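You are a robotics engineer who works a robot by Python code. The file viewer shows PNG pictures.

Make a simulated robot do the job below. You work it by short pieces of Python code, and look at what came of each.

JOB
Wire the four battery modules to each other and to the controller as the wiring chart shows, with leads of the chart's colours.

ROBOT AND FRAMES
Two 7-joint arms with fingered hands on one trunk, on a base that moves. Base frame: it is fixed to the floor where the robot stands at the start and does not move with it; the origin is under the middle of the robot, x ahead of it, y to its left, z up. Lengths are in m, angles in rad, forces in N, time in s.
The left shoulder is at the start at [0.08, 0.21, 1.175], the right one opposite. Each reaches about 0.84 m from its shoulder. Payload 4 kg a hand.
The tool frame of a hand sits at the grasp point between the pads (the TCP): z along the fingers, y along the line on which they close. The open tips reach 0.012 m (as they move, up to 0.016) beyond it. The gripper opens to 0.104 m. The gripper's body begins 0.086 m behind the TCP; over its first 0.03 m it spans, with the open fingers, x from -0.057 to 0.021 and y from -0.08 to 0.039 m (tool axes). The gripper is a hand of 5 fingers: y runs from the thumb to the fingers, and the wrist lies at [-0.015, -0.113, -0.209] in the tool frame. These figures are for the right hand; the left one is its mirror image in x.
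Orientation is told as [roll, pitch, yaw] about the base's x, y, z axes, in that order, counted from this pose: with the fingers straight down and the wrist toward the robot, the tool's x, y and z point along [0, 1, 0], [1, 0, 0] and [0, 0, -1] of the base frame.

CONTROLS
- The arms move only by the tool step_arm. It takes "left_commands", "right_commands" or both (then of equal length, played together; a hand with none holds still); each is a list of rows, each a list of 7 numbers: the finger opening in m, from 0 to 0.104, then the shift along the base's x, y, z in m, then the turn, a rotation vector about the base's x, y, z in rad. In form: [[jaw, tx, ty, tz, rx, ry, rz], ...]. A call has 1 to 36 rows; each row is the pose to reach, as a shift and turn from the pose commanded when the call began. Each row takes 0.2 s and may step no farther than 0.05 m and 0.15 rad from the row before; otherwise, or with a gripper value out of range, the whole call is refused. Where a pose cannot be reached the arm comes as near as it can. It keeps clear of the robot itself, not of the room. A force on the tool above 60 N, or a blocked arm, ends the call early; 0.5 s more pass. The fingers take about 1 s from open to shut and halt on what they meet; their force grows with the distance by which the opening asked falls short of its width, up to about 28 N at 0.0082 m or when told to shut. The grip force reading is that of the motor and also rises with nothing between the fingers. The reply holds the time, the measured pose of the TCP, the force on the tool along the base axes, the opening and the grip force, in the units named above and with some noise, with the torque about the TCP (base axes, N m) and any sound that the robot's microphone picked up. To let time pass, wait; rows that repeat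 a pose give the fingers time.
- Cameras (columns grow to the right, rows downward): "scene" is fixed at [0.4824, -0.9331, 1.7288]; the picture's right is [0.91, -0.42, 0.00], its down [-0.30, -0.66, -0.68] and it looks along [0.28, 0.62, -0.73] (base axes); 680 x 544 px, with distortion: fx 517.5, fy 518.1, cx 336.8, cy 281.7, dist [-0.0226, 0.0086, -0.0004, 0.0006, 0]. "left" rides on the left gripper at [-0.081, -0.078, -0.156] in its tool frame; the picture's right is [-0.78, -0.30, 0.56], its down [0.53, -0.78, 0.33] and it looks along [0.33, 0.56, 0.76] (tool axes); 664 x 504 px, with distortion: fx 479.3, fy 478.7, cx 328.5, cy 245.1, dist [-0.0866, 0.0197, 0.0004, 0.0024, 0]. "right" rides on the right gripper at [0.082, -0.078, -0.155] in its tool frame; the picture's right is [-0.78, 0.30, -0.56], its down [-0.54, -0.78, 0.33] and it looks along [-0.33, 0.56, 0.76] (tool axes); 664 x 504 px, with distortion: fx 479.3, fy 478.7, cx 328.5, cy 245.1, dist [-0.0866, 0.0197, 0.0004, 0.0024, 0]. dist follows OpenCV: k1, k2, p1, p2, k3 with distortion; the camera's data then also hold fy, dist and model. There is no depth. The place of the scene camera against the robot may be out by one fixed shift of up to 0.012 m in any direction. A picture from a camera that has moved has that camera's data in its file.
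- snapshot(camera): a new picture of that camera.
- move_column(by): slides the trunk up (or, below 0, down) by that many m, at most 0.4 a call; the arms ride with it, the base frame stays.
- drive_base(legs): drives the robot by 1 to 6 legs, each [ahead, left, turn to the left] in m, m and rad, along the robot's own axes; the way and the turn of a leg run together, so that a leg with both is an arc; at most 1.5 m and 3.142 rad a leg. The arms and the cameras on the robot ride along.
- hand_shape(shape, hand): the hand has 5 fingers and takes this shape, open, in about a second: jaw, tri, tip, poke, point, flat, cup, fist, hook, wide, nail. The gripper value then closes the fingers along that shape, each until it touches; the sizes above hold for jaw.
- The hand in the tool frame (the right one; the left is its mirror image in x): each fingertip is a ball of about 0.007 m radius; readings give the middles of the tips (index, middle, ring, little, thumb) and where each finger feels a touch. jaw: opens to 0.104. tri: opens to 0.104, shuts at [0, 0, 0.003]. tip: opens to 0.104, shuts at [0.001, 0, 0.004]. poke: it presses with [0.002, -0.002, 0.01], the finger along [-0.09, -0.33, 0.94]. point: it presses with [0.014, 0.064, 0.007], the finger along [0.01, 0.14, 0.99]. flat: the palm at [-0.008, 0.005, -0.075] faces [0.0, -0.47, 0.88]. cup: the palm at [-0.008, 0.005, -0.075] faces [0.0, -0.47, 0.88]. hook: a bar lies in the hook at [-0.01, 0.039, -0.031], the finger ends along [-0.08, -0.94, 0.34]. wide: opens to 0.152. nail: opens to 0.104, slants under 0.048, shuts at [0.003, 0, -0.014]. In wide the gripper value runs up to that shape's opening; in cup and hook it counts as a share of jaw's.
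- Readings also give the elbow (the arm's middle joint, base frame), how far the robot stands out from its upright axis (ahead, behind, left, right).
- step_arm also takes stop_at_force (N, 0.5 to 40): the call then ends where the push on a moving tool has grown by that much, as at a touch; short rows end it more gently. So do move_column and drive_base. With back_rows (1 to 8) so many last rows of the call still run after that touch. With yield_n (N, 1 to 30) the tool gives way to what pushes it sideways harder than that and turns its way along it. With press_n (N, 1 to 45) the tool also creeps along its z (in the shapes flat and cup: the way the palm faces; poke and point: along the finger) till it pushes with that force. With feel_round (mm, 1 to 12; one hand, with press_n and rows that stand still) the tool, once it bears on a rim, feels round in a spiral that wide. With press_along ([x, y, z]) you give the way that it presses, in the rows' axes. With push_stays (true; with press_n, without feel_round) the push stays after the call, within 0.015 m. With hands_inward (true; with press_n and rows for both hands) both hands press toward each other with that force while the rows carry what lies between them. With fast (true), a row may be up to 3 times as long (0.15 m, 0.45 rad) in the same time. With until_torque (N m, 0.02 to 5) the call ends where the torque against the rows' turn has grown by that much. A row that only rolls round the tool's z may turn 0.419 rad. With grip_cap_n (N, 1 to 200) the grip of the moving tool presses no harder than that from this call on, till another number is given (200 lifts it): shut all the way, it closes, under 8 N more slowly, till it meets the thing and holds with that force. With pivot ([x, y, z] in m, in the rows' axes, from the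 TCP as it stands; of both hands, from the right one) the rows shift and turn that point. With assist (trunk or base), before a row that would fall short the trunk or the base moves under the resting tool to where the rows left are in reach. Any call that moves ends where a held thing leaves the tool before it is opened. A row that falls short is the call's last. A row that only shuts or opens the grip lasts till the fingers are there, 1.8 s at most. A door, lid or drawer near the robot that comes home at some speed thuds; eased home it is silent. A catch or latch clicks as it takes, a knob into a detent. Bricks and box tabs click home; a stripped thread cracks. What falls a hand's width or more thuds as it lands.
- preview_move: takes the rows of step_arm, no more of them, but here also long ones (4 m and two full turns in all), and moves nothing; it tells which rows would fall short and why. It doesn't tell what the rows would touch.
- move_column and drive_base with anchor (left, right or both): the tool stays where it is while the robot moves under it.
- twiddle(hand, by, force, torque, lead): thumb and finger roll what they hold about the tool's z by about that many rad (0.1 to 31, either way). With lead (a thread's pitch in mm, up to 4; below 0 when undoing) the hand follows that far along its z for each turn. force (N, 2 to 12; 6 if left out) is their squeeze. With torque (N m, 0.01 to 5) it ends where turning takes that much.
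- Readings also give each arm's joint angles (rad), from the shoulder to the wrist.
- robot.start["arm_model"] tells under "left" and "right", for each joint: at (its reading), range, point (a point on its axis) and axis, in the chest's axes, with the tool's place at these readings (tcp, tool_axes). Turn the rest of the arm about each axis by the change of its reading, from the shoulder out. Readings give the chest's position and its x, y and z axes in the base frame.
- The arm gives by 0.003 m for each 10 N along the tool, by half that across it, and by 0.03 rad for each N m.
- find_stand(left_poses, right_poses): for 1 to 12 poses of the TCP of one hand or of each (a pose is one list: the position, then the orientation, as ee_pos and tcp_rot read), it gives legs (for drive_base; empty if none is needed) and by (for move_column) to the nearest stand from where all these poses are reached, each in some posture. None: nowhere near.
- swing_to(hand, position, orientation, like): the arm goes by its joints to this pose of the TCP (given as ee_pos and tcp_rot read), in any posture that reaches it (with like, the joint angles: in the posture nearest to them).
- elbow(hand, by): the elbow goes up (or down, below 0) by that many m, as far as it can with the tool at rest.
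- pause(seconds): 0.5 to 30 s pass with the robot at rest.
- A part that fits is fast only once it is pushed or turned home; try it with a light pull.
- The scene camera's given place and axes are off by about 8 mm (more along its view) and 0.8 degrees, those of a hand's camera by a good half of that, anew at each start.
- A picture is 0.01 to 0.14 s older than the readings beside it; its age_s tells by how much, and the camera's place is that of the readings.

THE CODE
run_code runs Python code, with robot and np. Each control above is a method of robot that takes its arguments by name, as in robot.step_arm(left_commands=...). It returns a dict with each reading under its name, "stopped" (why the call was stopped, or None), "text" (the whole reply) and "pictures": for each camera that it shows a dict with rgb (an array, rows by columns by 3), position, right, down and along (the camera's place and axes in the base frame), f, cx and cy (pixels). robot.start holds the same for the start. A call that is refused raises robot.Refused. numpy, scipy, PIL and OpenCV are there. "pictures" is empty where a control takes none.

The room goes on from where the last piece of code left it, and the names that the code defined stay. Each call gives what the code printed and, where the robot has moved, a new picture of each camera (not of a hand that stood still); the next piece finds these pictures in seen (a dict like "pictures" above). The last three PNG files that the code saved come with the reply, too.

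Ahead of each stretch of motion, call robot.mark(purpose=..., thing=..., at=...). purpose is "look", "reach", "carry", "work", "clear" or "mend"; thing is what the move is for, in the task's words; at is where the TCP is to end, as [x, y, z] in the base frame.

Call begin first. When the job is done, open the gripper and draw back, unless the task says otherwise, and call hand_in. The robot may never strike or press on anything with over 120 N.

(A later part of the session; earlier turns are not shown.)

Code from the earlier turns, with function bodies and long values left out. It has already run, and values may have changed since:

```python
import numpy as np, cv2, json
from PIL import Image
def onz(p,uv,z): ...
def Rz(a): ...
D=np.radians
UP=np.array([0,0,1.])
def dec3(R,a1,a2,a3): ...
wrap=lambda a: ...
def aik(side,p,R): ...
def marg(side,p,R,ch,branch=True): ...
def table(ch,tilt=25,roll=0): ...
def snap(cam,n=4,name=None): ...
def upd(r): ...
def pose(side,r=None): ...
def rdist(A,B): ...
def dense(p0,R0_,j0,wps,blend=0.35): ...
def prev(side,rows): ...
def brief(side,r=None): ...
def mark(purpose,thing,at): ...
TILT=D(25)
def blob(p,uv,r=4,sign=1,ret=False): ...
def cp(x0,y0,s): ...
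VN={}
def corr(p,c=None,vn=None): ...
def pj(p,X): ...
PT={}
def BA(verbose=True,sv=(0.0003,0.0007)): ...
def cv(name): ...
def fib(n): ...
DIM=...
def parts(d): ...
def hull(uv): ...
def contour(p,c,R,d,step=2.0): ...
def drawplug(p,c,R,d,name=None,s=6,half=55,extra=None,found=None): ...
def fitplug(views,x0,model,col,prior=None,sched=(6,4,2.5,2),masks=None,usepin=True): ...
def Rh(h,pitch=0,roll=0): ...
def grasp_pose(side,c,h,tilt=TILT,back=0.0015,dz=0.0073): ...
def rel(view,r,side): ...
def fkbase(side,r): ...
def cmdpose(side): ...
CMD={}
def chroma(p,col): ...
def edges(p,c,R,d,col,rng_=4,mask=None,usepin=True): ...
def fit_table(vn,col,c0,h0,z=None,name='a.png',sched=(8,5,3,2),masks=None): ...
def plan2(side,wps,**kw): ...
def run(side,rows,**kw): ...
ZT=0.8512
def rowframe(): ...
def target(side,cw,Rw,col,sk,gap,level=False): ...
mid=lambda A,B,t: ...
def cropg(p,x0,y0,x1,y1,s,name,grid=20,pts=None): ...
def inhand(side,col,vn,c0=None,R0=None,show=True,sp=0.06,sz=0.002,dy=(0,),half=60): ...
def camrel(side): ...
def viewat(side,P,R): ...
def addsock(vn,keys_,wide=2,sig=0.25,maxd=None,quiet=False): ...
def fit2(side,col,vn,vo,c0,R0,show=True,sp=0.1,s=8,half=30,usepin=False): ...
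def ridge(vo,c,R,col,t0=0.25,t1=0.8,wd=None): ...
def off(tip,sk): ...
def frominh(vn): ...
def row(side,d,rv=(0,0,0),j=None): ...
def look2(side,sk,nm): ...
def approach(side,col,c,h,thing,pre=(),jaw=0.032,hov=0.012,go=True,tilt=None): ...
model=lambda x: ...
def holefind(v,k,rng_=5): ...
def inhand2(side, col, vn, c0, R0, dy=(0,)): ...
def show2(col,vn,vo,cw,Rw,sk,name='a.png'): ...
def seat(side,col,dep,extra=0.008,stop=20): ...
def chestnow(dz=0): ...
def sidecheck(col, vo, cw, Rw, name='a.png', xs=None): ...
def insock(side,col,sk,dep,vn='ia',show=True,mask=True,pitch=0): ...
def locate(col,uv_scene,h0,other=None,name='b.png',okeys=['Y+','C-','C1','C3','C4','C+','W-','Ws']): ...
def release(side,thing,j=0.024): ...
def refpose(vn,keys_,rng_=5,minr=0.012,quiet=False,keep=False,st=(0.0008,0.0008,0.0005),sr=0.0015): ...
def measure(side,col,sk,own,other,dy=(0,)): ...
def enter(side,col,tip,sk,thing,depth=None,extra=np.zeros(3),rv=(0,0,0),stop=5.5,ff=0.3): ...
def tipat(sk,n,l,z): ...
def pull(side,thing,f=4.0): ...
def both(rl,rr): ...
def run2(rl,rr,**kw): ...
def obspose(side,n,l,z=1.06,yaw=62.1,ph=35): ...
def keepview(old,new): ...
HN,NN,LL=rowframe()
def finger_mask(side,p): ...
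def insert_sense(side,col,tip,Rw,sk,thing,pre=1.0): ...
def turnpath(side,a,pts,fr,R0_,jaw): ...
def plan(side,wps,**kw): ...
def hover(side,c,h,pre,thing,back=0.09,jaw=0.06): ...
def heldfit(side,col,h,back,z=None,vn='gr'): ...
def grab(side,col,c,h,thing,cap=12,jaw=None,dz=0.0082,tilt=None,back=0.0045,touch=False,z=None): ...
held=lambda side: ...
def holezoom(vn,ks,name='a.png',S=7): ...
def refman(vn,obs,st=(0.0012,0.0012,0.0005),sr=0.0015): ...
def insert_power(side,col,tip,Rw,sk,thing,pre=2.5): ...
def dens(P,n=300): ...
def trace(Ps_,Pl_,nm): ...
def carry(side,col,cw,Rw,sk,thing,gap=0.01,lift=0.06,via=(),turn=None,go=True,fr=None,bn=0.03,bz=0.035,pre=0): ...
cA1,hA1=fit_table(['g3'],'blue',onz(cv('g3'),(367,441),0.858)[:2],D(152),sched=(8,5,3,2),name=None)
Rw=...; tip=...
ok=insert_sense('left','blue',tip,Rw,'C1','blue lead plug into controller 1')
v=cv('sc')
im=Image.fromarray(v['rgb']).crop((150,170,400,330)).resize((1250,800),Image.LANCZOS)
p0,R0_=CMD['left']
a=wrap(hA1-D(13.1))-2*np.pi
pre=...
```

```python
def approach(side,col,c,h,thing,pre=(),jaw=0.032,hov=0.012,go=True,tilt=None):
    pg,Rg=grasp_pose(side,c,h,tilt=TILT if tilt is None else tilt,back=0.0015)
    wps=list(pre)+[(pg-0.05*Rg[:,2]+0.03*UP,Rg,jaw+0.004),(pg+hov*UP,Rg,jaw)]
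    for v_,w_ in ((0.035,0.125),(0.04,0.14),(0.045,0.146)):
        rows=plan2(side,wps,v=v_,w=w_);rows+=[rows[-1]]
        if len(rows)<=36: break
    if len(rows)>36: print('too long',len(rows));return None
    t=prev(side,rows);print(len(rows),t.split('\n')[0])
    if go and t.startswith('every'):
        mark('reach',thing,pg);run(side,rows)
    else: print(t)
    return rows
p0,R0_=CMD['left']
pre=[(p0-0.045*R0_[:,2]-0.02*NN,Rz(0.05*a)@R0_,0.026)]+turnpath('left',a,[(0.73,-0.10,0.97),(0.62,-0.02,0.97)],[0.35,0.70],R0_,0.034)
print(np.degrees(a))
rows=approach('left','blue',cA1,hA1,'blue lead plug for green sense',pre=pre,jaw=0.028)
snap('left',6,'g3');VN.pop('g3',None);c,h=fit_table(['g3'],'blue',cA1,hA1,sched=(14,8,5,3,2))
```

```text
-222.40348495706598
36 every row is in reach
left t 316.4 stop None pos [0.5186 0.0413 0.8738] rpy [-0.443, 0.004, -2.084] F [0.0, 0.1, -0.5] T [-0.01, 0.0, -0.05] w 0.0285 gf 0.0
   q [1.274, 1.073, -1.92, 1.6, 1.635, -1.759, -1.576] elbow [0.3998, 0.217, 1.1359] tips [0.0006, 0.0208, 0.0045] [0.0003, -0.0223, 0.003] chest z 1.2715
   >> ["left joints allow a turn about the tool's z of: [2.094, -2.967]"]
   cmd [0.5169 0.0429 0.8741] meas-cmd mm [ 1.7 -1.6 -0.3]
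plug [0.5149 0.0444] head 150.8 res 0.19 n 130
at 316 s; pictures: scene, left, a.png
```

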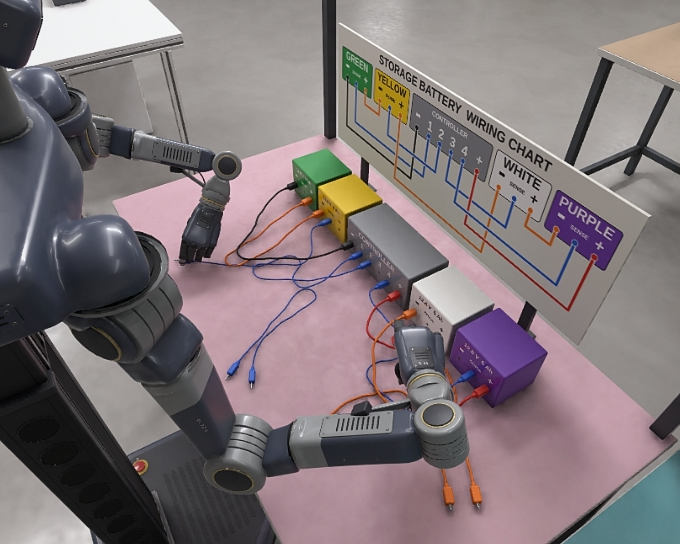

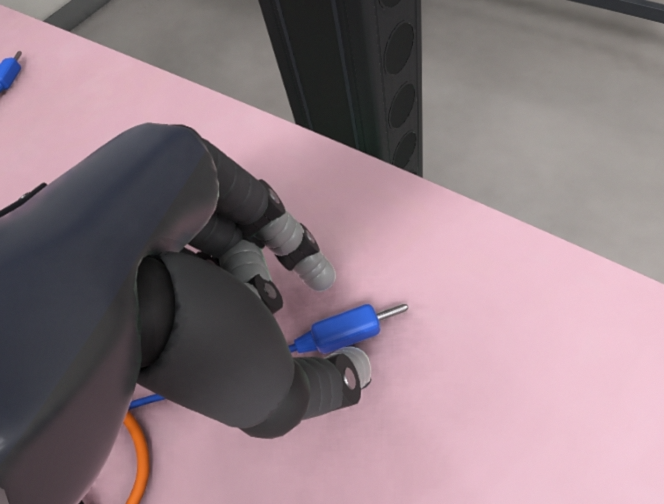

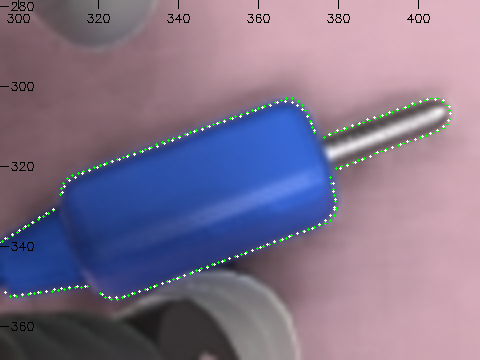

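```python
cw,Rw=grab('left','blue',np.array(c[:2])+[-0.0012,0.0013],h,'blue lead plug for green sense',back=0.004,jaw=0.026,dz=0.008)
print(held('left'),PT['Gs'],PT['G+'],PT['G-'])
if held('left'):
    ok=carry('left','blue',cw,Rw,'Gs','blue lead plug to green sense',lift=0.07,via=[(0.62,0.07,0.95),(0.74,0.11,0.96)],gap=0.011,turn=D(215),bn=0.015,bz=0.06,pre=1,go=False)
```

```text
left t 318.3 stop None pos [0.5188 0.0411 0.8636] rpy [-0.443, 0.006, -2.084] F [0.1, -0.1, 0.9] T [0.01, 0.05, 0.01] w 0.0072 gf 5.0
   q [1.264, 1.056, -1.932, 1.571, 1.616, -1.745, -1.593] elbow [0.4009, 0.2121, 1.1311] tips [-0.0022, 0.0086, 0.004] [-0.0005, -0.0125, 0.0029] chest z 1.2715
   >> ['left_touch: [[-0.0016, 0.0041, 0.0041], -, -, -, [0.0002, -0.0076, 0.0042]]', "left joints allow a turn about the tool's z of: [2.094, -2.967]"]
   cmd [0.5187 0.0429 0.8628] meas-cmd mm [ 0.1 -1.8  0.8]
held: c [0.5144 0.0469 0.8585] head 149.3 res 0.16 n 75 in tool [-3.9 -2.9  7.5]
False [0.8634 0.1371 0.8909] [0.8684 0.0973 0.8909] [0.8589 0.1772 0.891 ]
at 318 s; pictures: scene, left, b.png
```

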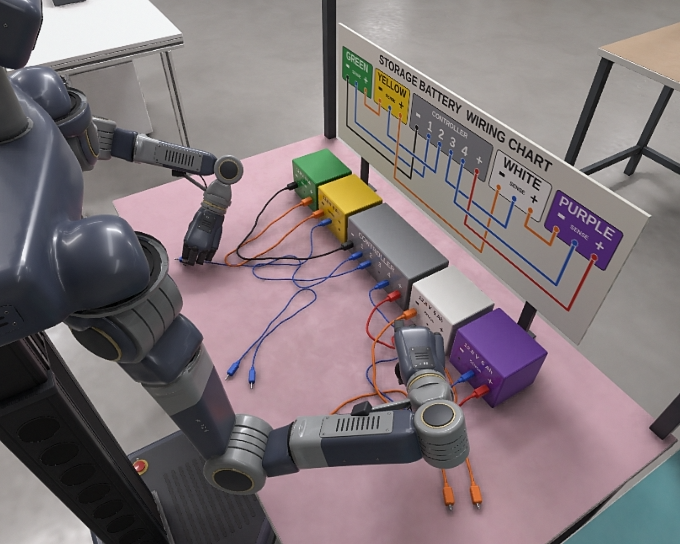

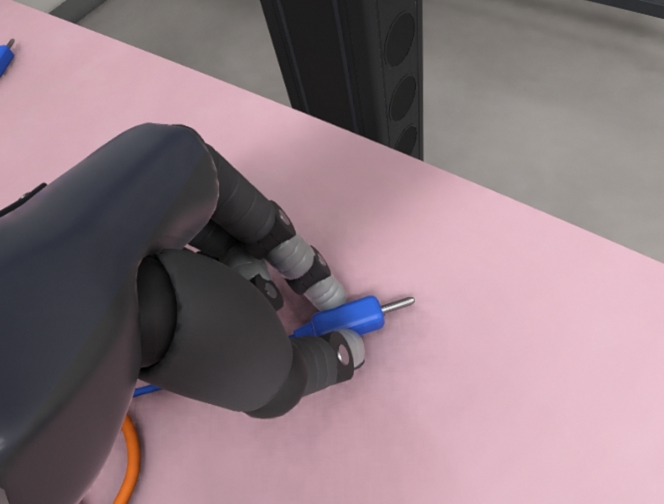

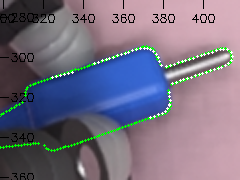

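```python
mark('mend','blue lead plug for green sense',CMD['left'][0])
d=np.zeros(3)
r=run('left',[row('left',d,j=0.0165),row('left',d,j=0.0135),row('left',d,j=0.0),row('left',d,j=0.0)],grip_cap_n=12)
cw,Rw=heldfit('left','blue',D(149),0.004);print(held('left'))
if held('left'):
    ok=carry('left','blue',cw,Rw,'Gs','blue lead plug to green sense',lift=0.07,via=[(0.62,0.07,0.95),(0.74,0.11,0.96)],gap=0.011,turn=D(215),bn=0.015,bz=0.06,pre=1,go=False)
```

```text
left t 320.6 stop None pos [0.5186 0.041  0.8637] rpy [-0.443, 0.004, -2.084] F [-0.4, 0.0, 0.5] T [0.0, 0.03, 0.03] w 0.0065 gf 4.9
   q [1.265, 1.056, -1.932, 1.571, 1.618, -1.745, -1.593] elbow [0.4009, 0.2121, 1.1311] tips [-0.0014, 0.0078, 0.0044] [-0.0001, -0.0139, 0.0037] chest z 1.2715
   >> ['left_touch: [[-0.0004, 0.0039, 0.0042], -, -, -, [0.0003, -0.0101, 0.0041]]', "left joints allow a turn about the tool's z of: [2.094, -2.967]"]
   cmd [0.5187 0.0429 0.8628] meas-cmd mm [-0.1 -1.9  0.9]
held: c [0.5149 0.0471 0.8585] head 148.7 res 0.15 n 78 in tool [-3.4 -3.5  7.4]
False
at 321 s; pictures: scene, b.png
```

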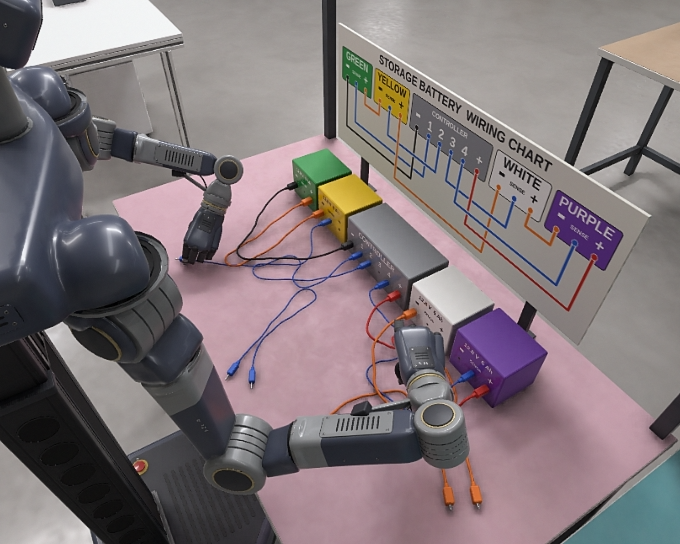

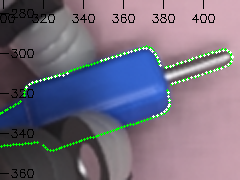

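```python
r=run('left',[row('left',0.0005*UP,j=0.0),row('left',0.001*UP,j=0.0)],grip_cap_n=40)
print(r['text'][:400])
```

```text
left t 321.3 stop None pos [0.5202 0.042  0.8641] rpy [-0.443, 0.004, -2.084] F [-0.1, 0.0, -0.4] T [0.02, 0.0, 0.02] w 0.006 gf 12.7
   q [1.267, 1.058, -1.93, 1.571, 1.62, -1.749, -1.595] elbow [0.401, 0.2139, 1.1278] tips [-0.0015, 0.0079, 0.0039] [-0.0001, -0.0128, 0.0032] chest z 1.2715
   >> ['left_touch: [[-0.001, 0.0041, 0.0041], -, -, -, [-0.001, -0.0077, 0.0022]]', "left joints allow a turn about the tool's z of: [2.094, -2.967]"]
   cmd [0.5187 0.0429 0.8638] meas-cmd mm [ 1.5 -0.9  0.3]
time: 321.3
left_ee_pos: [0.5202, 0.042, 0.8641]
left_tcp_rot: [-0.443, 0.004, -2.084]
left_ft_force: [-0.1, 0.0, -0.4]
left_torque: [0.02, 0.0, 0.02]
left_grip_width: 0.006
left_gripper_force: 12.7
left_shape: tip
left_fingertips: [[-0.0015, 0.0079, 0.0039], [0.0085, -0.0026, -0.0572], [0.025, -0.0051, -0.065], [0.0374, -0.005, -0.0699], [-0.0001, -0.0128, 0.0032]]
left_touch: [[-0.001, 0.0041, 0
at 321 s; pictures: scene
```

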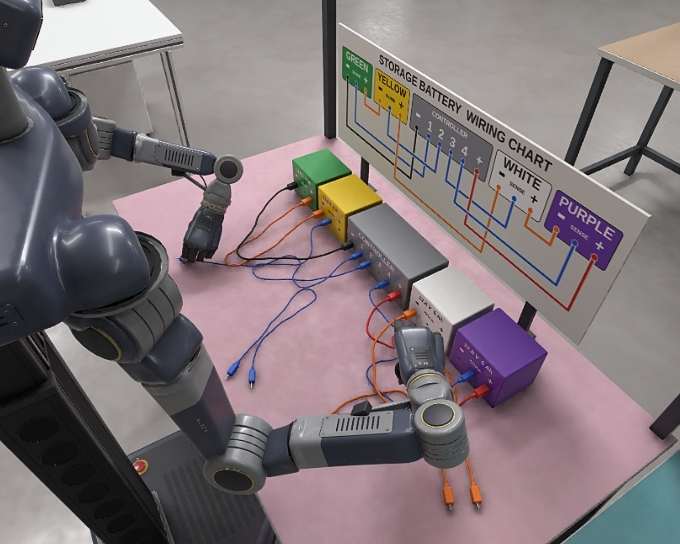

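```python
mark('mend','blue lead plug for green sense',CMD['left'][0]+0.002*UP)
d=-0.001*UP
r=run('left',[row('left',d,j=0.0165),row('left',d,j=0.013)]+[row('left',d+z_*UP,j=0.0) for z_ in (0.0004,0.0012,0.0021,0.003)],grip_cap_n=12)
cw,Rw=heldfit('left','blue',D(149),0.004,z=ZT+0.007+0.0003+0.0025);print(held('left'))
```

```text
left t 323.6 stop None pos [0.5192 0.0419 0.8647] rpy [-0.443, 0.004, -2.084] F [0.7, -0.4, -0.1] T [0.0, 0.01, 0.0] w 0.008 gf 5.4
   q [1.262, 1.07, -1.937, 1.573, 1.632, -1.738, -1.595] elbow [0.3972, 0.2132, 1.1361] tips [-0.0012, 0.0092, 0.0036] [0.0005, -0.0137, 0.0032] chest z 1.2725
   >> ['left_touch: [[-0.001, 0.0036, 0.004], -, -, -, [-0.0005, -0.0084, 0.0034]]', "left joints allow a turn about the tool's z of: [2.094, -2.967]"]
   cmd [0.5187 0.0429 0.8658] meas-cmd mm [ 0.5 -1.  -1.1]
held: c [0.5164 0.0495 0.861 ] head 146.3 res 0.24 n 83 in tool [-4.  -5.2  6. ]
False
at 324 s; pictures: scene, b.png
```

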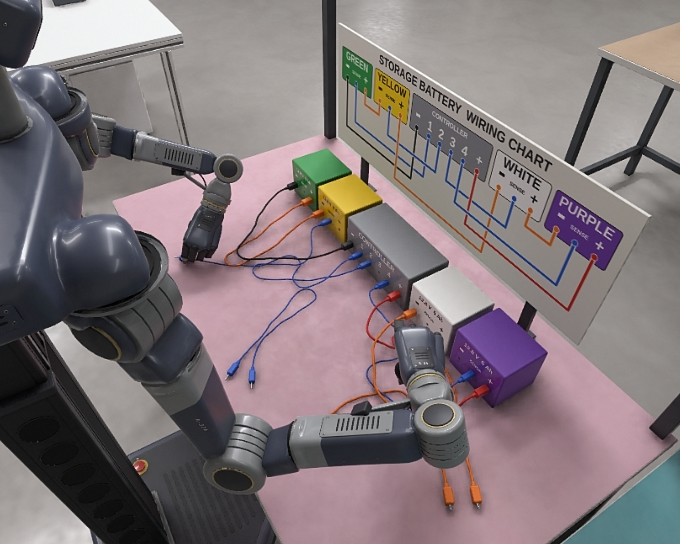

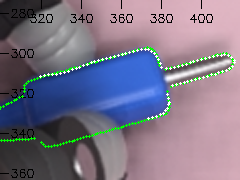

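```python
p0,R0_=CMD['left']
d=-0.003*UP-0.002*R0_[:,1]
mark('mend','blue lead plug for green sense',p0+d)
r=run('left',[row('left',0.3*d,j=0.022),row('left',d,j=0.019),row('left',d,j=0.0),row('left',d,j=0.0)],grip_cap_n=6)
cw,Rw=heldfit('left','blue',D(149),0.004);print(held('left'))
```

```text
left t 324.8 stop None pos [0.5211 0.0433 0.8629] rpy [-0.443, 0.004, -2.084] F [0.7, -0.2, 1.3] T [-0.02, -0.03, -0.01] w 0.0064 gf 3.0
   q [1.258, 1.066, -1.937, 1.562, 1.628, -1.737, -1.602] elbow [0.4028, 0.2145, 1.1343] tips [-0.0012, 0.0092, 0.0036] [0.0005, -0.0137, 0.0032] chest z 1.2725
   >> ['left_touch: [[-0.0014, 0.0039, 0.0037], -, -, -, [0.0015, -0.0101, 0.0053]]', "left joints allow a turn about the tool's z of: [1.92, -2.967]"]
   cmd [0.5196 0.0446 0.8628] meas-cmd mm [ 1.5 -1.3  0.1]
held: c [0.5161 0.0496 0.8585] head 148.6 res 0.15 n 87 in tool [-4.8 -3.   7.2]
False
at 325 s; pictures: scene, b.png
```

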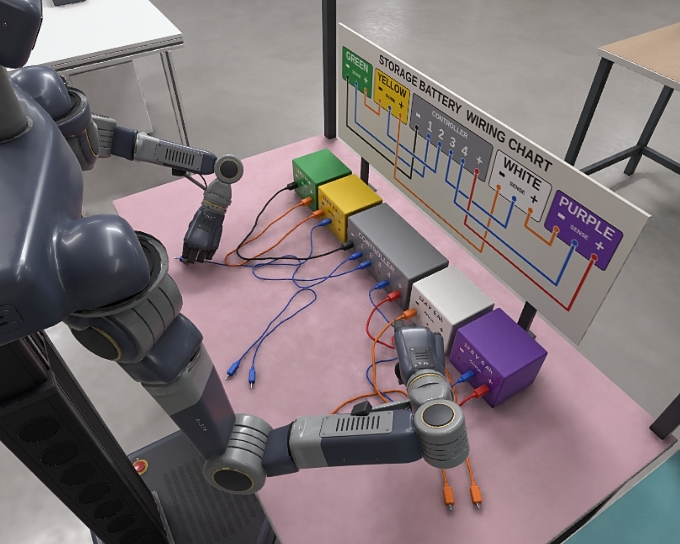

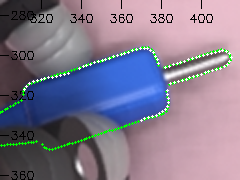

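```python
import functools
_run=run
def carry2(side,col,cw,Rw,sk,thing,cap,**kw):
    g=globals();g['run']=lambda s,rows,**k:_run(s,rows,grip_cap_n=cap,**k)
    try: return carry(side,col,cw,Rw,sk,thing,**kw)
    finally: g['run']=_run
ok=carry2('left','blue',cw,Rw,'Gs','blue lead plug to green sense',27,lift=0.07,via=[(0.62,0.07,0.95),(0.74,0.11,0.96)],gap=0.011,turn=D(215),bn=0.015,bz=0.06,pre=1)
if ok: cw,Rw,tip=measure('left','blue','Gs',['Gs'],['Y+','C3','Ws'],dy=(0,-8,8))
```

```text
36 every row is in reach
left t 332.3 stop None pos [0.8201 0.1302 0.895 ] rpy [-0.44, 0.004, 1.739] F [-0.5, -0.1, 0.2] T [-0.01, -0.01, 0.0] w 0.0049 gf 11.9
   q [0.846, 0.679, -1.281, 1.471, -0.108, -1.63, 2.154] elbow [0.4574, 0.1114, 1.0331] tips [-0.0012, 0.0092, 0.0036] [-0.0011, -0.0128, 0.0031] chest z 1.2701
   >> ['left_touch: [[-0.0003, 0.0049, 0.0038], -, -, -, [-0.0004, -0.0069, 0.0033]]', "left joints allow a turn about the tool's z of: [6.283, -2.269]"]
   cmd [0.8192 0.1337 0.8952] meas-cmd mm [ 0.9 -3.5 -0.2]
m1 no holes
tip - socket (n,l,z) mm [-9.5 -2.7 -2. ]
own view: head 8.3 res 0.28 n 77
tip - socket (n,l,z) mm [-9.  -1.9 -2. ]
side mm -21:+0.3(w7) -18:-0.0(w9) -15:+0.3(w13) -12:+0.7(w17) -9:-0.3(w19) 9:+1.9(w15) 11:+1.8(w15) 13:+1.9(w15) 15:+1.8(w14)
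at 332 s; pictures: scene, left, a.png
```

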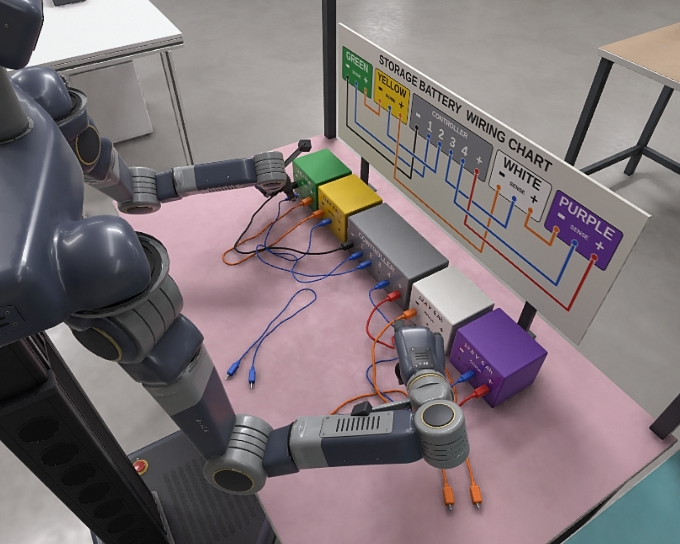

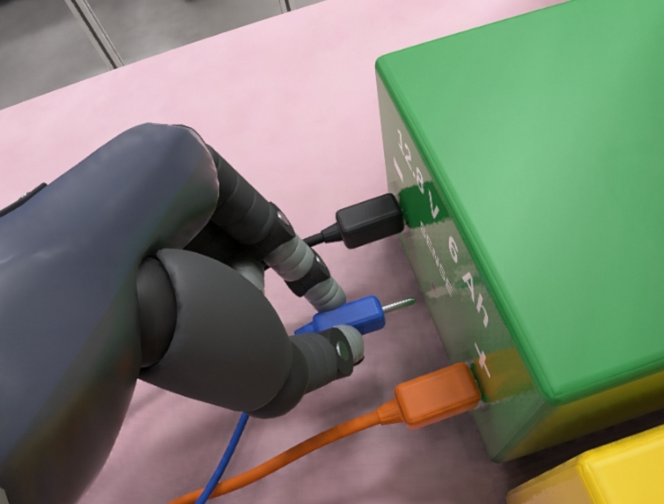

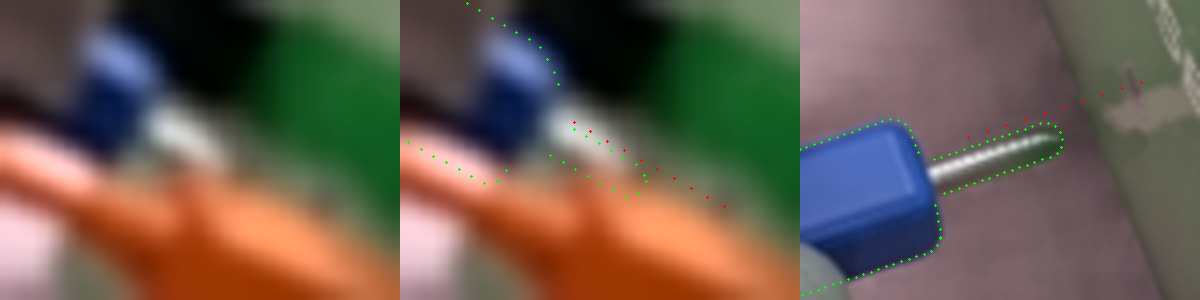

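```python
v1=cv('m1');v2=cv('m2')
u1=pj(v1,PT['Gs'])[0];u2=pj(v2,PT['Gs'])[0];print(u1,u2)
cropg(v1,int(u1[0])-30,int(u1[1])-22,int(u1[0])+20,int(u1[1])+22,14,'a.png',grid=5,pts=[u1])
cropg(v2,int(u2[0])-34,int(u2[1])-26,int(u2[0])+14,int(u2[1])+14,16,'b.png',grid=5,pts=[u2])
```

```text
[434.7984 285.2167] [174.1828  75.9868]
at 332 s; pictures: a.png, b.png
```

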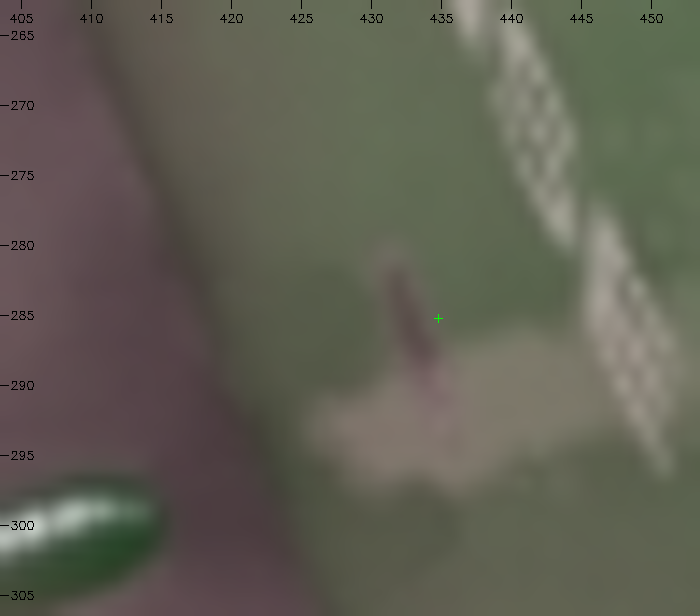

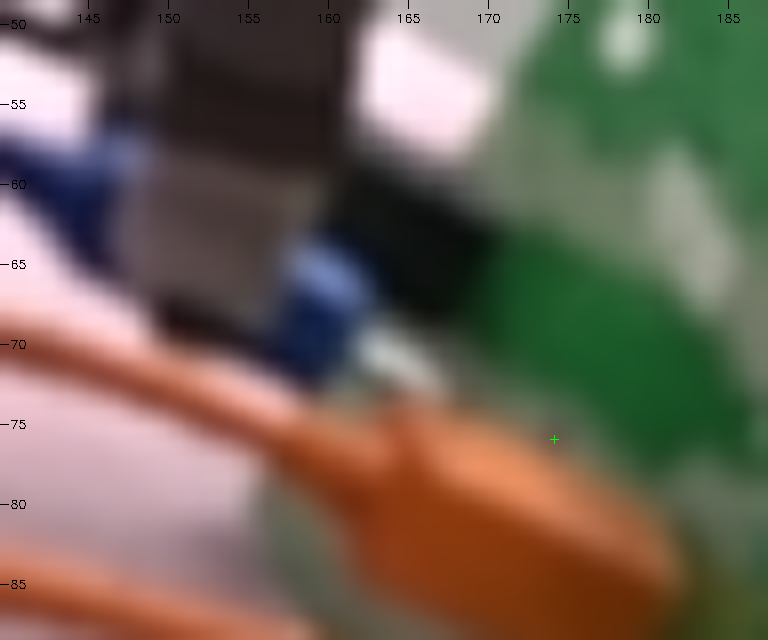

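```python
refman('m1',{'Gs':(433.0,286.5)})
cw,Rw=frominh('m1');cw,Rw,tip=inhand2('left','blue','m1',cw,Rw,(0,));off(tip,'Gs')
v1=cv('m1');v2=cv('m2')
los=(v1['position']-tip);los/=los[2]
for dz in (0,1,2,3):
    q=[pj(v2,cw+los*dz/1000+Rw[:,0]*x)[0] for x in (0.0135,0.018,0.022,0.0276)]
    print(dz,np.round(q,1).tolist())
print('px per mm up',pj(v2,tip+0.001*UP)-pj(v2,tip), 'los',los@NN,los@LL)
a=v2['rgb'][64:78,160:176].astype(int)
print('   ',np.arange(160,176))
for i,rw in enumerate(a.sum(2)//3): print(64+i,rw)
print('B-R')
for i,rw in enumerate(a[:,:,2]-a[:,:,0]): print(64+i,rw)
```

```text
corr [ 0.8  0.3  0.   0.1 -0.2 -0.1]
own view: head 8.3 res 0.26 n 77
tip - socket (n,l,z) mm [-8.1 -1.6 -1.9]
0 [[160.7, 70.2], [163.4, 71.6], [165.7, 73.0], [169.0, 74.8]]
1 [[161.0, 69.7], [163.7, 71.2], [166.0, 72.5], [169.3, 74.3]]
2 [[161.3, 69.2], [164.0, 70.7], [166.3, 72.0], [169.6, 73.8]]
3 [[161.7, 68.7], [164.3, 70.2], [166.7, 71.5], [169.9, 73.3]]
px per mm up [[ 0.3516 -0.5525]] los -0.14565669578970036 -0.4463943471145921
    [160 161 162 163 164 165 166 167 168 169 170 171 172 173 174 175]
64 [71 42 23 18 17 16 15 14 13 12 20 36 46 50 58 71]
65 [120  88  48  22  15  15  15  14  13  15  25  38  44  46  50  56]
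66 [138 122  81  37  15  14  15  15  14  19  28  37  44  47  50  54]
67 [101 111  93  53  22  14  13  14  16  22  29  38  45  48  52  55]
68 [56 76 81 71 52 31 18 17 21 26 30 39 46 49 52 55]
69 [ 43  60  93 112  96  67  47  40  38  34  33  40  46  49  53  54]
70 [ 45  68 122 162 151 121  88  68  60  50  41  43  48  50  51  52]
71 [ 49  70 116 170 184 170 133  94  76  67  57  54  55  52  50  51]
72 [ 67  87  93 114 138 167 161 123  91  80  74  69  66  60  55  54]
73 [ 93 107 103  94  98 128 144 132  99  85  86  83  82  77  69  65]
74 [119 119 114 106 102 115 128 123 102  95  97  97  97  94  84  79]
75 [134 131 124 113 101 111 128 131 124 122 118 111 107 101  89  84]
76 [122 130 132 127 109 104 122 137 142 144 141 132 122 108  92  91]
77 [ 95 105 118 123 107  92 109 135 150 155 153 149 142 127 110 106]
B-R
64 [38 32 20 10  4  2  2  1  1  2  3  5  7  6  5  2]
65 [58 52 36 20  7  3  1  1  1  3  5  8 10 10  9  7]
66 [68 63 47 27 11  3  1  1  2  4  7 10 12 12 11 10]
67 [65 63 49 29 11  3  0  0  2  3  6 10 12 12 12 12]
68 [58 56 42 24  7 -1 -2 -1  1  3  7 10 12 12 12 12]
69 [52 46 32 16  3 -3 -4 -4 -2  1  5  9 10 11 13 13]
70 [46 37 23  9  0 -5 -6 -6 -5 -2  2  6  9 11 13 13]
71 [36 26 13  3 -3 -6 -8 -8 -7 -5 -2  2  6  9 11 13]
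72 [ 16   9   0  -8 -15 -17 -17 -16 -13 -11  -7  -3   0   5   7  10]
73 [-14 -14 -19 -28 -37 -43 -42 -36 -29 -22 -16 -11  -5  -2   1   5]
74 [-54 -48 -48 -57 -70 -78 -76 -69 -59 -48 -37 -26 -17 -11  -6  -2]
75 [ -92  -84  -82  -89 -100 -107 -106 -101  -93  -83  -70  -55  -40  -27  -17  -10]
76 [-116 -111 -109 -112 -118 -122 -121 -119 -117 -114 -106  -92  -73  -54  -38  -25]
77 [-121 -121 -121 -123 -125 -126 -125 -125 -127 -130 -129 -122 -109  -91  -70  -50]
at 332 s; pictures: none, as the robot has not moved
```

```python
tip=tipat('Gs',-8.2,-2.05,-0.9)
side,col,sk,thing='left','blue','Gs','blue lead plug into green sense';sg=-1
dep=enter(side,col,tip,sk,thing,depth=0.0084,rv=(0,0,0),stop=6,ff=0.15)
x,_=insock(side,col,sk,max(dep,0.002))
if dep>0.004 and abs(x[1]-HN)<D(8):
    p=0.0143-dep+0.009+(pose(side)[0]-CMD[side][0])@NN;n=int(np.ceil(p/0.0017))
    r=run(side,[row(side,np.zeros(3))]+[row(side,NN*p*(i+1)/n+sg*LL*0.0012*(i+1)/n) for i in range(n)],grip_cap_n=40,stop_at_force=17)
    ok='snap' in r['text']
    if ok: pull(side,thing)
    x,_=insock(side,col,sk,0.012);print(ok)
```

```text
left t 334.8 stop None pos [0.835  0.1358 0.8963] rpy [-0.436, 0.006, 1.742] F [-2.9, 0.3, 0.3] T [0.0, 0.05, 0.06] w 0.0034 gf 26.8
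   q [0.787, 0.719, -1.237, 1.398, -0.084, -1.609, 2.155] elbow [0.4728, 0.1095, 1.0372] tips [-0.0012, 0.0092, 0.0036] [0.0009, -0.0112, 0.0017] chest z 1.2707
   >> ['left_touch: [[-0.0006, 0.0055, 0.0039], -, -, -, [0.0008, -0.0071, 0.003]]', "left joints allow a turn about the tool's z of: [6.283, -1.571]"]
   cmd [0.8355 0.1371 0.8961] meas-cmd mm [-0.5 -1.3  0.2]
== depth mm 7.3
in socket: depth 6.7 yaw -1.6 lateral -0.6 res 0.22 n 39
left t 337.3 stop None pos [0.8427 0.137  0.8967] rpy [-0.429, 0.005, 1.75] F [-16.3, -0.4, 2.2] T [-0.07, 0.06, 0.19] w 0.0032 gf 28.3
   q [0.738, 0.745, -1.208, 1.344, -0.065, -1.606, 2.159] elbow [0.4869, 0.1072, 1.0469] tips [-0.0012, 0.0092, 0.0036] [0.0055, -0.0106, 0.0011] chest z 1.2708
   >> ['left_touch: [[-0.0007, 0.0062, 0.004], -, -, -, [0.0047, -0.0064, 0.0021]]', "left joints allow a turn about the tool's z of: [6.283, -1.396]"]
   cmd [0.8509 0.1377 0.8961] meas-cmd mm [-8.2 -0.7  0.6]
in socket: depth 9.8 yaw -3.9 lateral 0.5 res 0.23 n 42
False
at 337 s; pictures: scene, left, a.png
```

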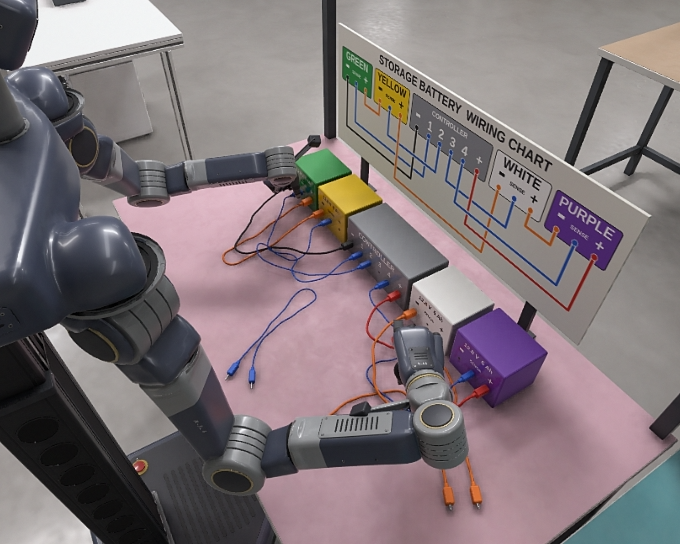

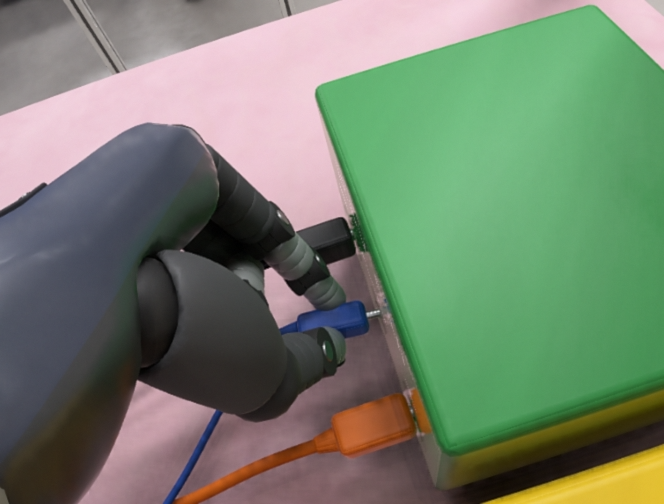

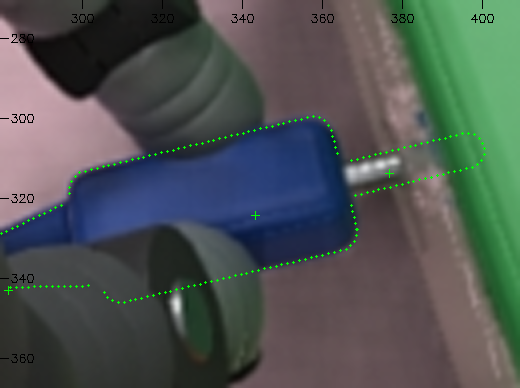

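```python
mark('mend','blue lead plug into green sense',CMD['left'][0]-0.006*NN)
rv=np.array([0,0,D(5.5)])
r=run('left',[row('left',-0.004*NN,rv*0.3),row('left',-0.0068*NN-0.0003*LL,rv)],grip_cap_n=22)
x,_=insock('left','blue','Gs',0.0098)
```

```text
left t 338.1 stop None pos [0.8427 0.1361 0.8969] rpy [-0.431, -0.001, 1.849] F [-8.5, 0.7, 1.6] T [-0.01, 0.05, 0.08] w 0.0034 gf 22.6
   q [0.688, 0.763, -1.196, 1.307, -0.063, -1.676, 2.255] elbow [0.4973, 0.1056, 1.0504] tips [-0.0012, 0.0092, 0.0036] [0.0055, -0.0106, 0.0011] chest z 1.2713
   >> ['left_touch: [[-0.001, 0.005, 0.0041], -, -, -, [0.0051, -0.0056, 0.0024]]', "left joints allow a turn about the tool's z of: [6.283, -1.396]"]
   cmd [0.8442 0.1366 0.8961] meas-cmd mm [-1.5 -0.5  0.8]
in socket: depth 8.6 yaw -1.6 lateral -0.2 res 0.23 n 42
at 338 s; pictures: scene, left, a.png
```

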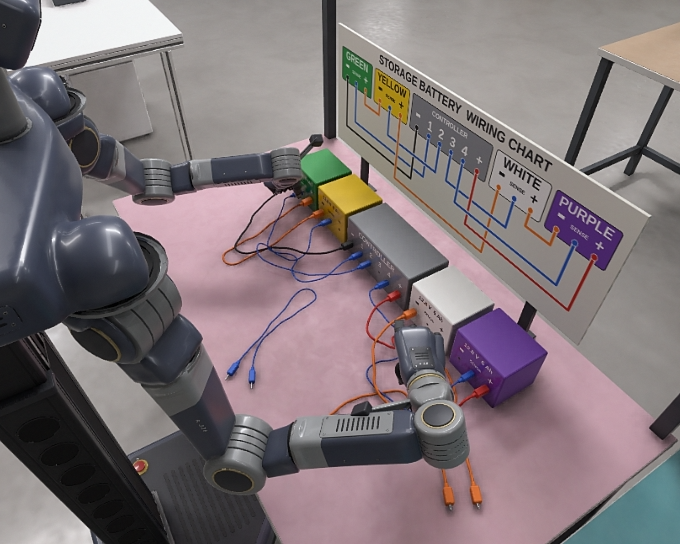

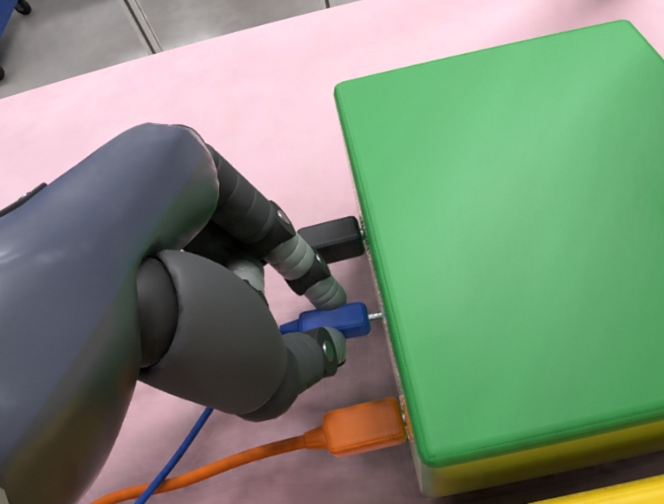

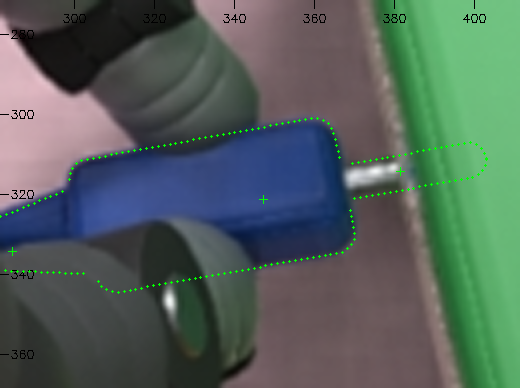

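```python
p=0.0095;n=6
mark('work','blue lead plug into green sense',CMD['left'][0]+0.005*NN)
r=run('left',[row('left',NN*p*(i+1)/n-LL*0.001*(i+1)/n,np.array([0,0,D(2.5)])*(i+1)/n) for i in range(n)],grip_cap_n=24,stop_at_force=11)
ok='snap' in r['text']
if ok: pull('left','blue lead plug in green sense')
x,_=insock('left','blue','Gs',0.012);print(ok)
```

```text
left t 339.8 stop None pos [0.8489 0.1363 0.8978] rpy [-0.43, 0.0, 1.887] F [-14.1, -0.3, 2.7] T [-0.04, 0.04, 0.1] w 0.0038 gf 23.8
   q [0.63, 0.787, -1.161, 1.243, -0.049, -1.688, 2.286] elbow [0.5076, 0.1014, 1.0553] tips [-0.0014, 0.0093, 0.0051] [0.0055, -0.0106, 0.0011] chest z 1.2705
   >> ['left_touch: [[-0.0009, 0.0057, 0.0045], -, -, -, [0.0056, -0.0045, 0.0025]]', "left joints allow a turn about the tool's z of: [6.283, -1.222]", 'heard: snap']
   cmd [0.8538 0.1367 0.8961] meas-cmd mm [-4.9 -0.4  1.7]
left t 340.9 stop None pos [0.8463 0.1347 0.8963] rpy [-0.444, 0.002, 1.88] F [5.7, 2.4, 0.7] T [0.01, -0.03, -0.04] w 0.0039 gf 24.3
   q [0.665, 0.761, -1.175, 1.297, -0.075, -1.691, 2.285] elbow [0.4992, 0.1015, 1.0481] tips [-0.0012, 0.0087, 0.0038] [0.0034, -0.0112, 0.002] chest z 1.2702
   >> ['left_touch: [[-0.0011, 0.005, 0.0041], -, -, -, [0.0015, -0.0057, 0.0021]]', "left joints allow a turn about the tool's z of: [6.283, -1.396]"]
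   cmd [0.8415 0.1354 0.8961] meas-cmd mm [ 4.8 -0.7  0.2]
== pull N 5.9
in socket: depth 13.7 yaw 3.3 lateral -1.1 res 0.23 n 39
True
at 341 s; pictures: scene, a.png
```

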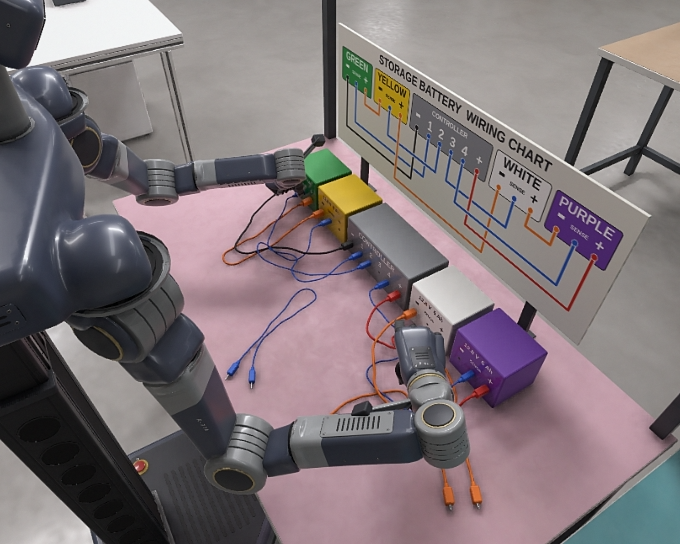

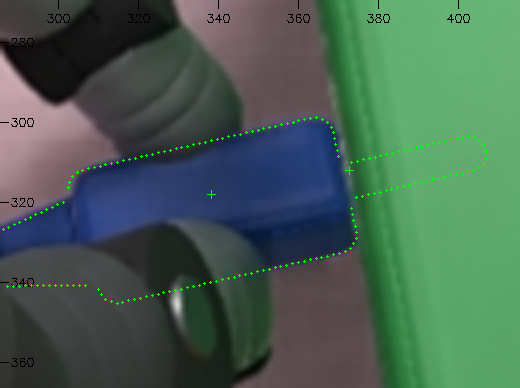

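```python
cC2,hC2=locate('blue',(252,377),D(-100),name='c.png')
cC1,hC1=locate('blue',(232,371),D(-125),name='b.png')
for c_,h_ in ((cC1,hC1),(cC2,hC2)):
    print(marg('left',*grasp_pose('left',c_,h_),chestnow()))
print({k:np.round(PT[k],4).tolist() for k in ('C3','Y+','Ws','W+','P-')})
v=cv('sc');Image.fromarray(v['rgb']).crop((190,170,530,530)).resize((1020,1080),Image.LANCZOS).save('a.png')
```

```text
located [ 0.5588 -0.3421] head -111.0 res 0.14 n [16]
located [ 0.5317 -0.3049] head -133.8 res 0.40 n [18]
(np.float64(0.2765161688460487), array([ 0.8915,  0.7865, -2.2891,  2.0007,  0.4519, -0.6872,  0.8245]), array([0.4769, 0.1459, 1.067 ]))
(np.float64(0.3346603249410385), array([ 0.5698,  0.7349, -2.231 ,  1.9698, -0.0561, -0.9779,  1.6466]), array([0.5235, 0.0954, 1.0553]))
{'C3': [0.9055, -0.2138, 0.8909], 'Y+': [0.8851, -0.0418, 0.8909], 'Ws': [0.9264, -0.3896, 0.891], 'W+': [0.9314, -0.4293, 0.891], 'P-': [0.9384, -0.4888, 0.891]}
at 341 s; pictures: c.png, b.png, a.png
```

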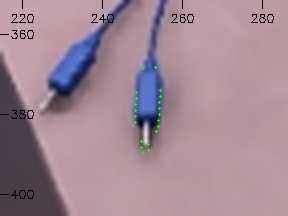

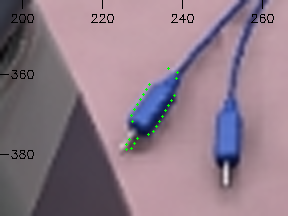

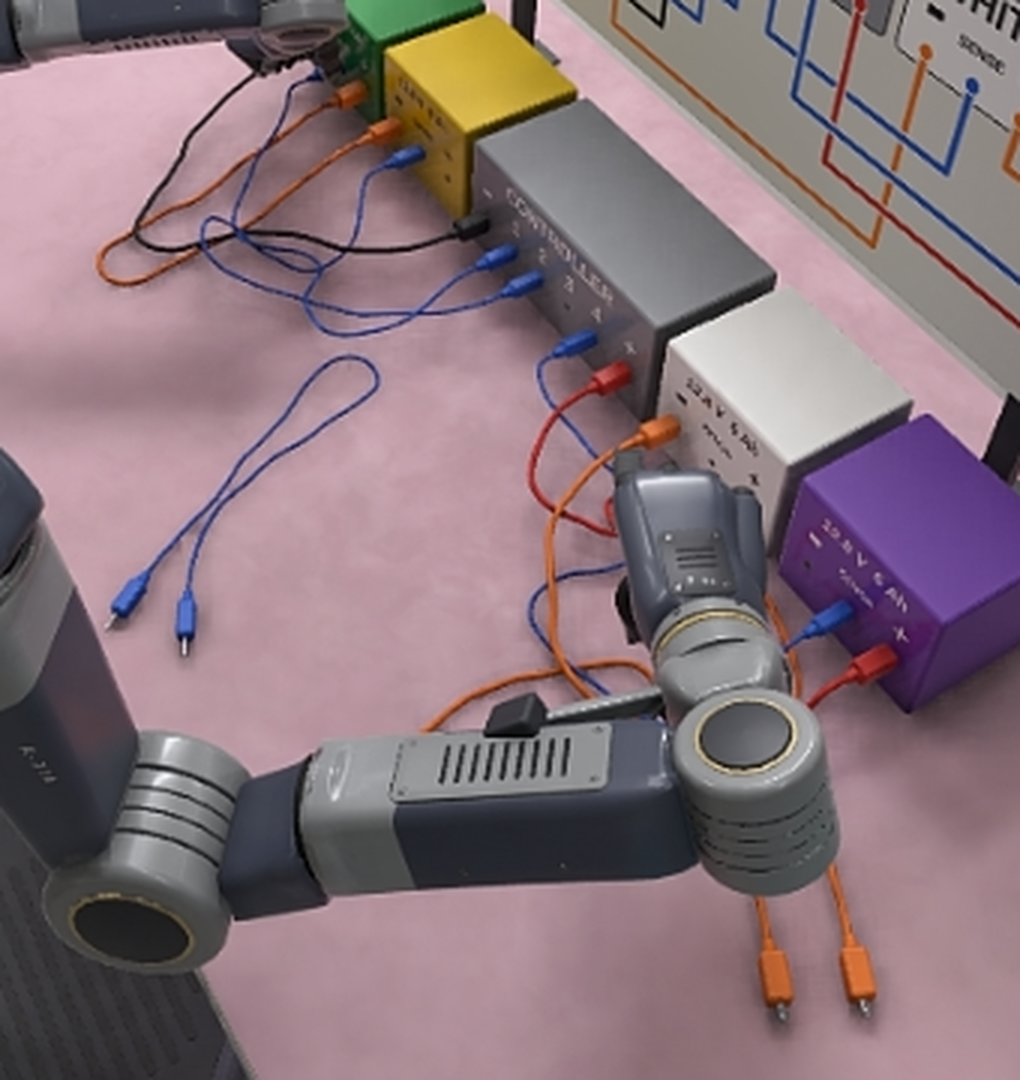

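```python
release('left','blue lead plug in green sense',0.022)
p0,R0_=CMD['left']
def handhead(side):
    R=CMD[side][1];f=-R[:,0] if side=='left' else R[:,0];return np.arctan2(f[1],f[0])
hh=handhead('left');print(np.degrees(hh))
hC1=D(-131);a=wrap(hC1-hh)
print(np.degrees(a))
pre=[(p0-0.05*R0_[:,2]-0.02*NN,Rz(0.04*a)@R0_,0.028)]+turnpath('left',a,[(0.72,0.0,0.98),(0.62,-0.16,0.97)],[0.36,0.72],R0_,0.036)
rows=approach('left','blue',cC1,hC1,'blue lead plug for controller 3',pre=pre,jaw=0.032,hov=0.013)
snap('left',6,'g3');VN.pop('g3',None);c,h=fit_table(['g3'],'blue',cC1,hC1,sched=(14,8,5,3,2))
```

```text
left t 342.1 stop None pos [0.8392 0.13   0.9145] rpy [-0.438, 0.002, 1.882] F [-1.1, -0.4, 0.7] T [0.04, -0.01, 0.02] w 0.0222 gf 0.0
   q [0.672, 0.766, -1.161, 1.358, -0.072, -1.754, 2.257] elbow [0.501, 0.1035, 1.0483] tips [-0.0006, 0.0192, 0.0037] [0.0006, -0.0209, 0.0039] chest z 1.2704
   >> ["left joints allow a turn about the tool's z of: [6.283, -1.571]"]
   cmd [0.8382 0.1325 0.9173] meas-cmd mm [ 1.  -2.5 -2.8]
18.010037496887414
-149.0100374968874
26 every row is in reach
left t 347.9 stop None pos [ 0.5341 -0.3035  0.873 ] rpy [-0.439, 0.009, -0.714] F [0.0, -0.3, -0.7] T [0.01, -0.01, 0.02] w 0.0316 gf 0.0
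   q [0.913, 0.78, -2.292, 2.049, 0.396, -0.744, 0.901] elbow [0.4687, 0.1454, 1.0659] tips [0.0002, 0.0228, 0.0039] [-0.0005, -0.0234, 0.0035] chest z 1.2703
   >> ["left joints allow a turn about the tool's z of: [4.363, -1.745]"]
   cmd [ 0.5338 -0.3025  0.8751] meas-cmd mm [ 0.3 -1.  -2.1]
plug [ 0.529  -0.3057] head -140.1 res 0.24 n 131
at 348 s; pictures: scene, left, a.png
```

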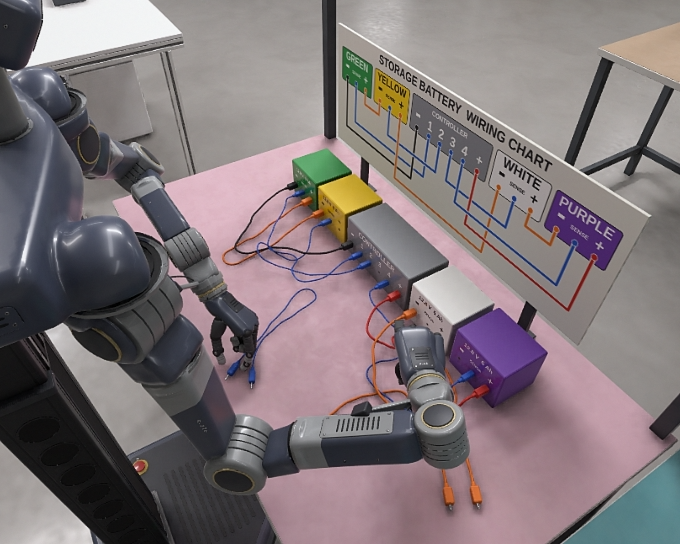

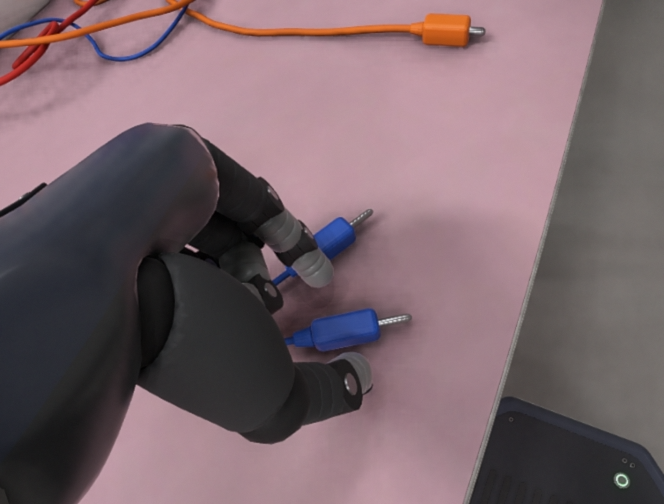

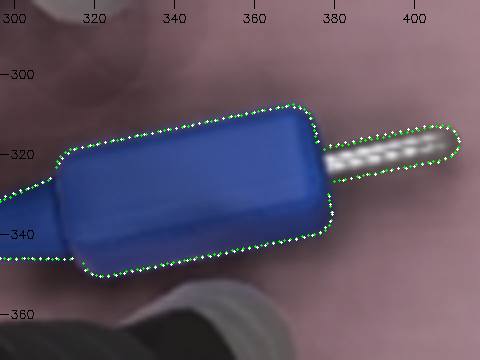

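```python
v=cv('g3')
def fit_at(vn,col,uv,h0):
    v=cv(vn);c0=onz(v,uv,ZT+0.007)[:2];z=ZT+DIM[col]['H']/2
    model=lambda x:(np.array([x[0],x[1],z]),Rh(x[2]),DIM[col]);best=None
    for d in (0,-10,10):
        x,E,e=fitplug([v],[c0[0],c0[1],h0+D(d)],model,col,None,(8,5,3,2),[finger_mask('left',v)]);sc=len(E[0])-40*e
        if best is None or sc>best[0]: best=(sc,x,E,e)
    sc,x,E,e=best;print(col,x[:2],'head %.1f res %.2f n %d'%(np.degrees(x[2]),e,len(E[0])));return x[:2],x[2]
cO2,hO2=fit_at('g3','orange',(447,30),D(182))
cC2b,hC2b=fit_at('g3','blue',(333,239),D(-108))
hg=h+D(4);s_=np.array([-np.sin(hg),np.cos(hg)])
cw,Rw=grab('left','blue',np.array(c[:2])+0.0022*s_+[-0.0003,0.001],hg,'blue lead plug for controller 3',back=0.004,jaw=0.026,dz=0.008)
print(held('left'))
```

```text
orange [ 0.573  -0.5026] head 194.7 res 0.17 n 85
blue [ 0.5582 -0.3375] head -110.0 res 0.26 n 65
left t 350.3 stop None pos [ 0.5368 -0.3041  0.8622] rpy [-0.437, 0.007, -0.807] F [-0.4, -0.5, -0.2] T [-0.02, -0.02, -0.03] w 0.0141 gf 11.8
   q [0.812, 0.855, -2.264, 1.984, 0.511, -0.641, 0.833] elbow [0.4971, 0.1462, 1.087] tips [-0.0012, 0.0101, 0.0027] [0.0005, -0.0113, 0.0024] chest z 1.2709
   >> ['left_touch: [[-0.0013, 0.006, 0.0028], -, -, -, [-0.0008, -0.0051, 0.002]]', "left joints allow a turn about the tool's z of: [5.585, -1.92]"]
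   cmd [ 0.5343 -0.3023  0.8628] meas-cmd mm [ 2.5 -1.8 -0.6]
held: c [ 0.529  -0.3062  0.8585] head -141.5 res 0.47 n 76 in tool [-4.8 -3.8  6.4]
True
at 350 s; pictures: scene, left, b.png
```

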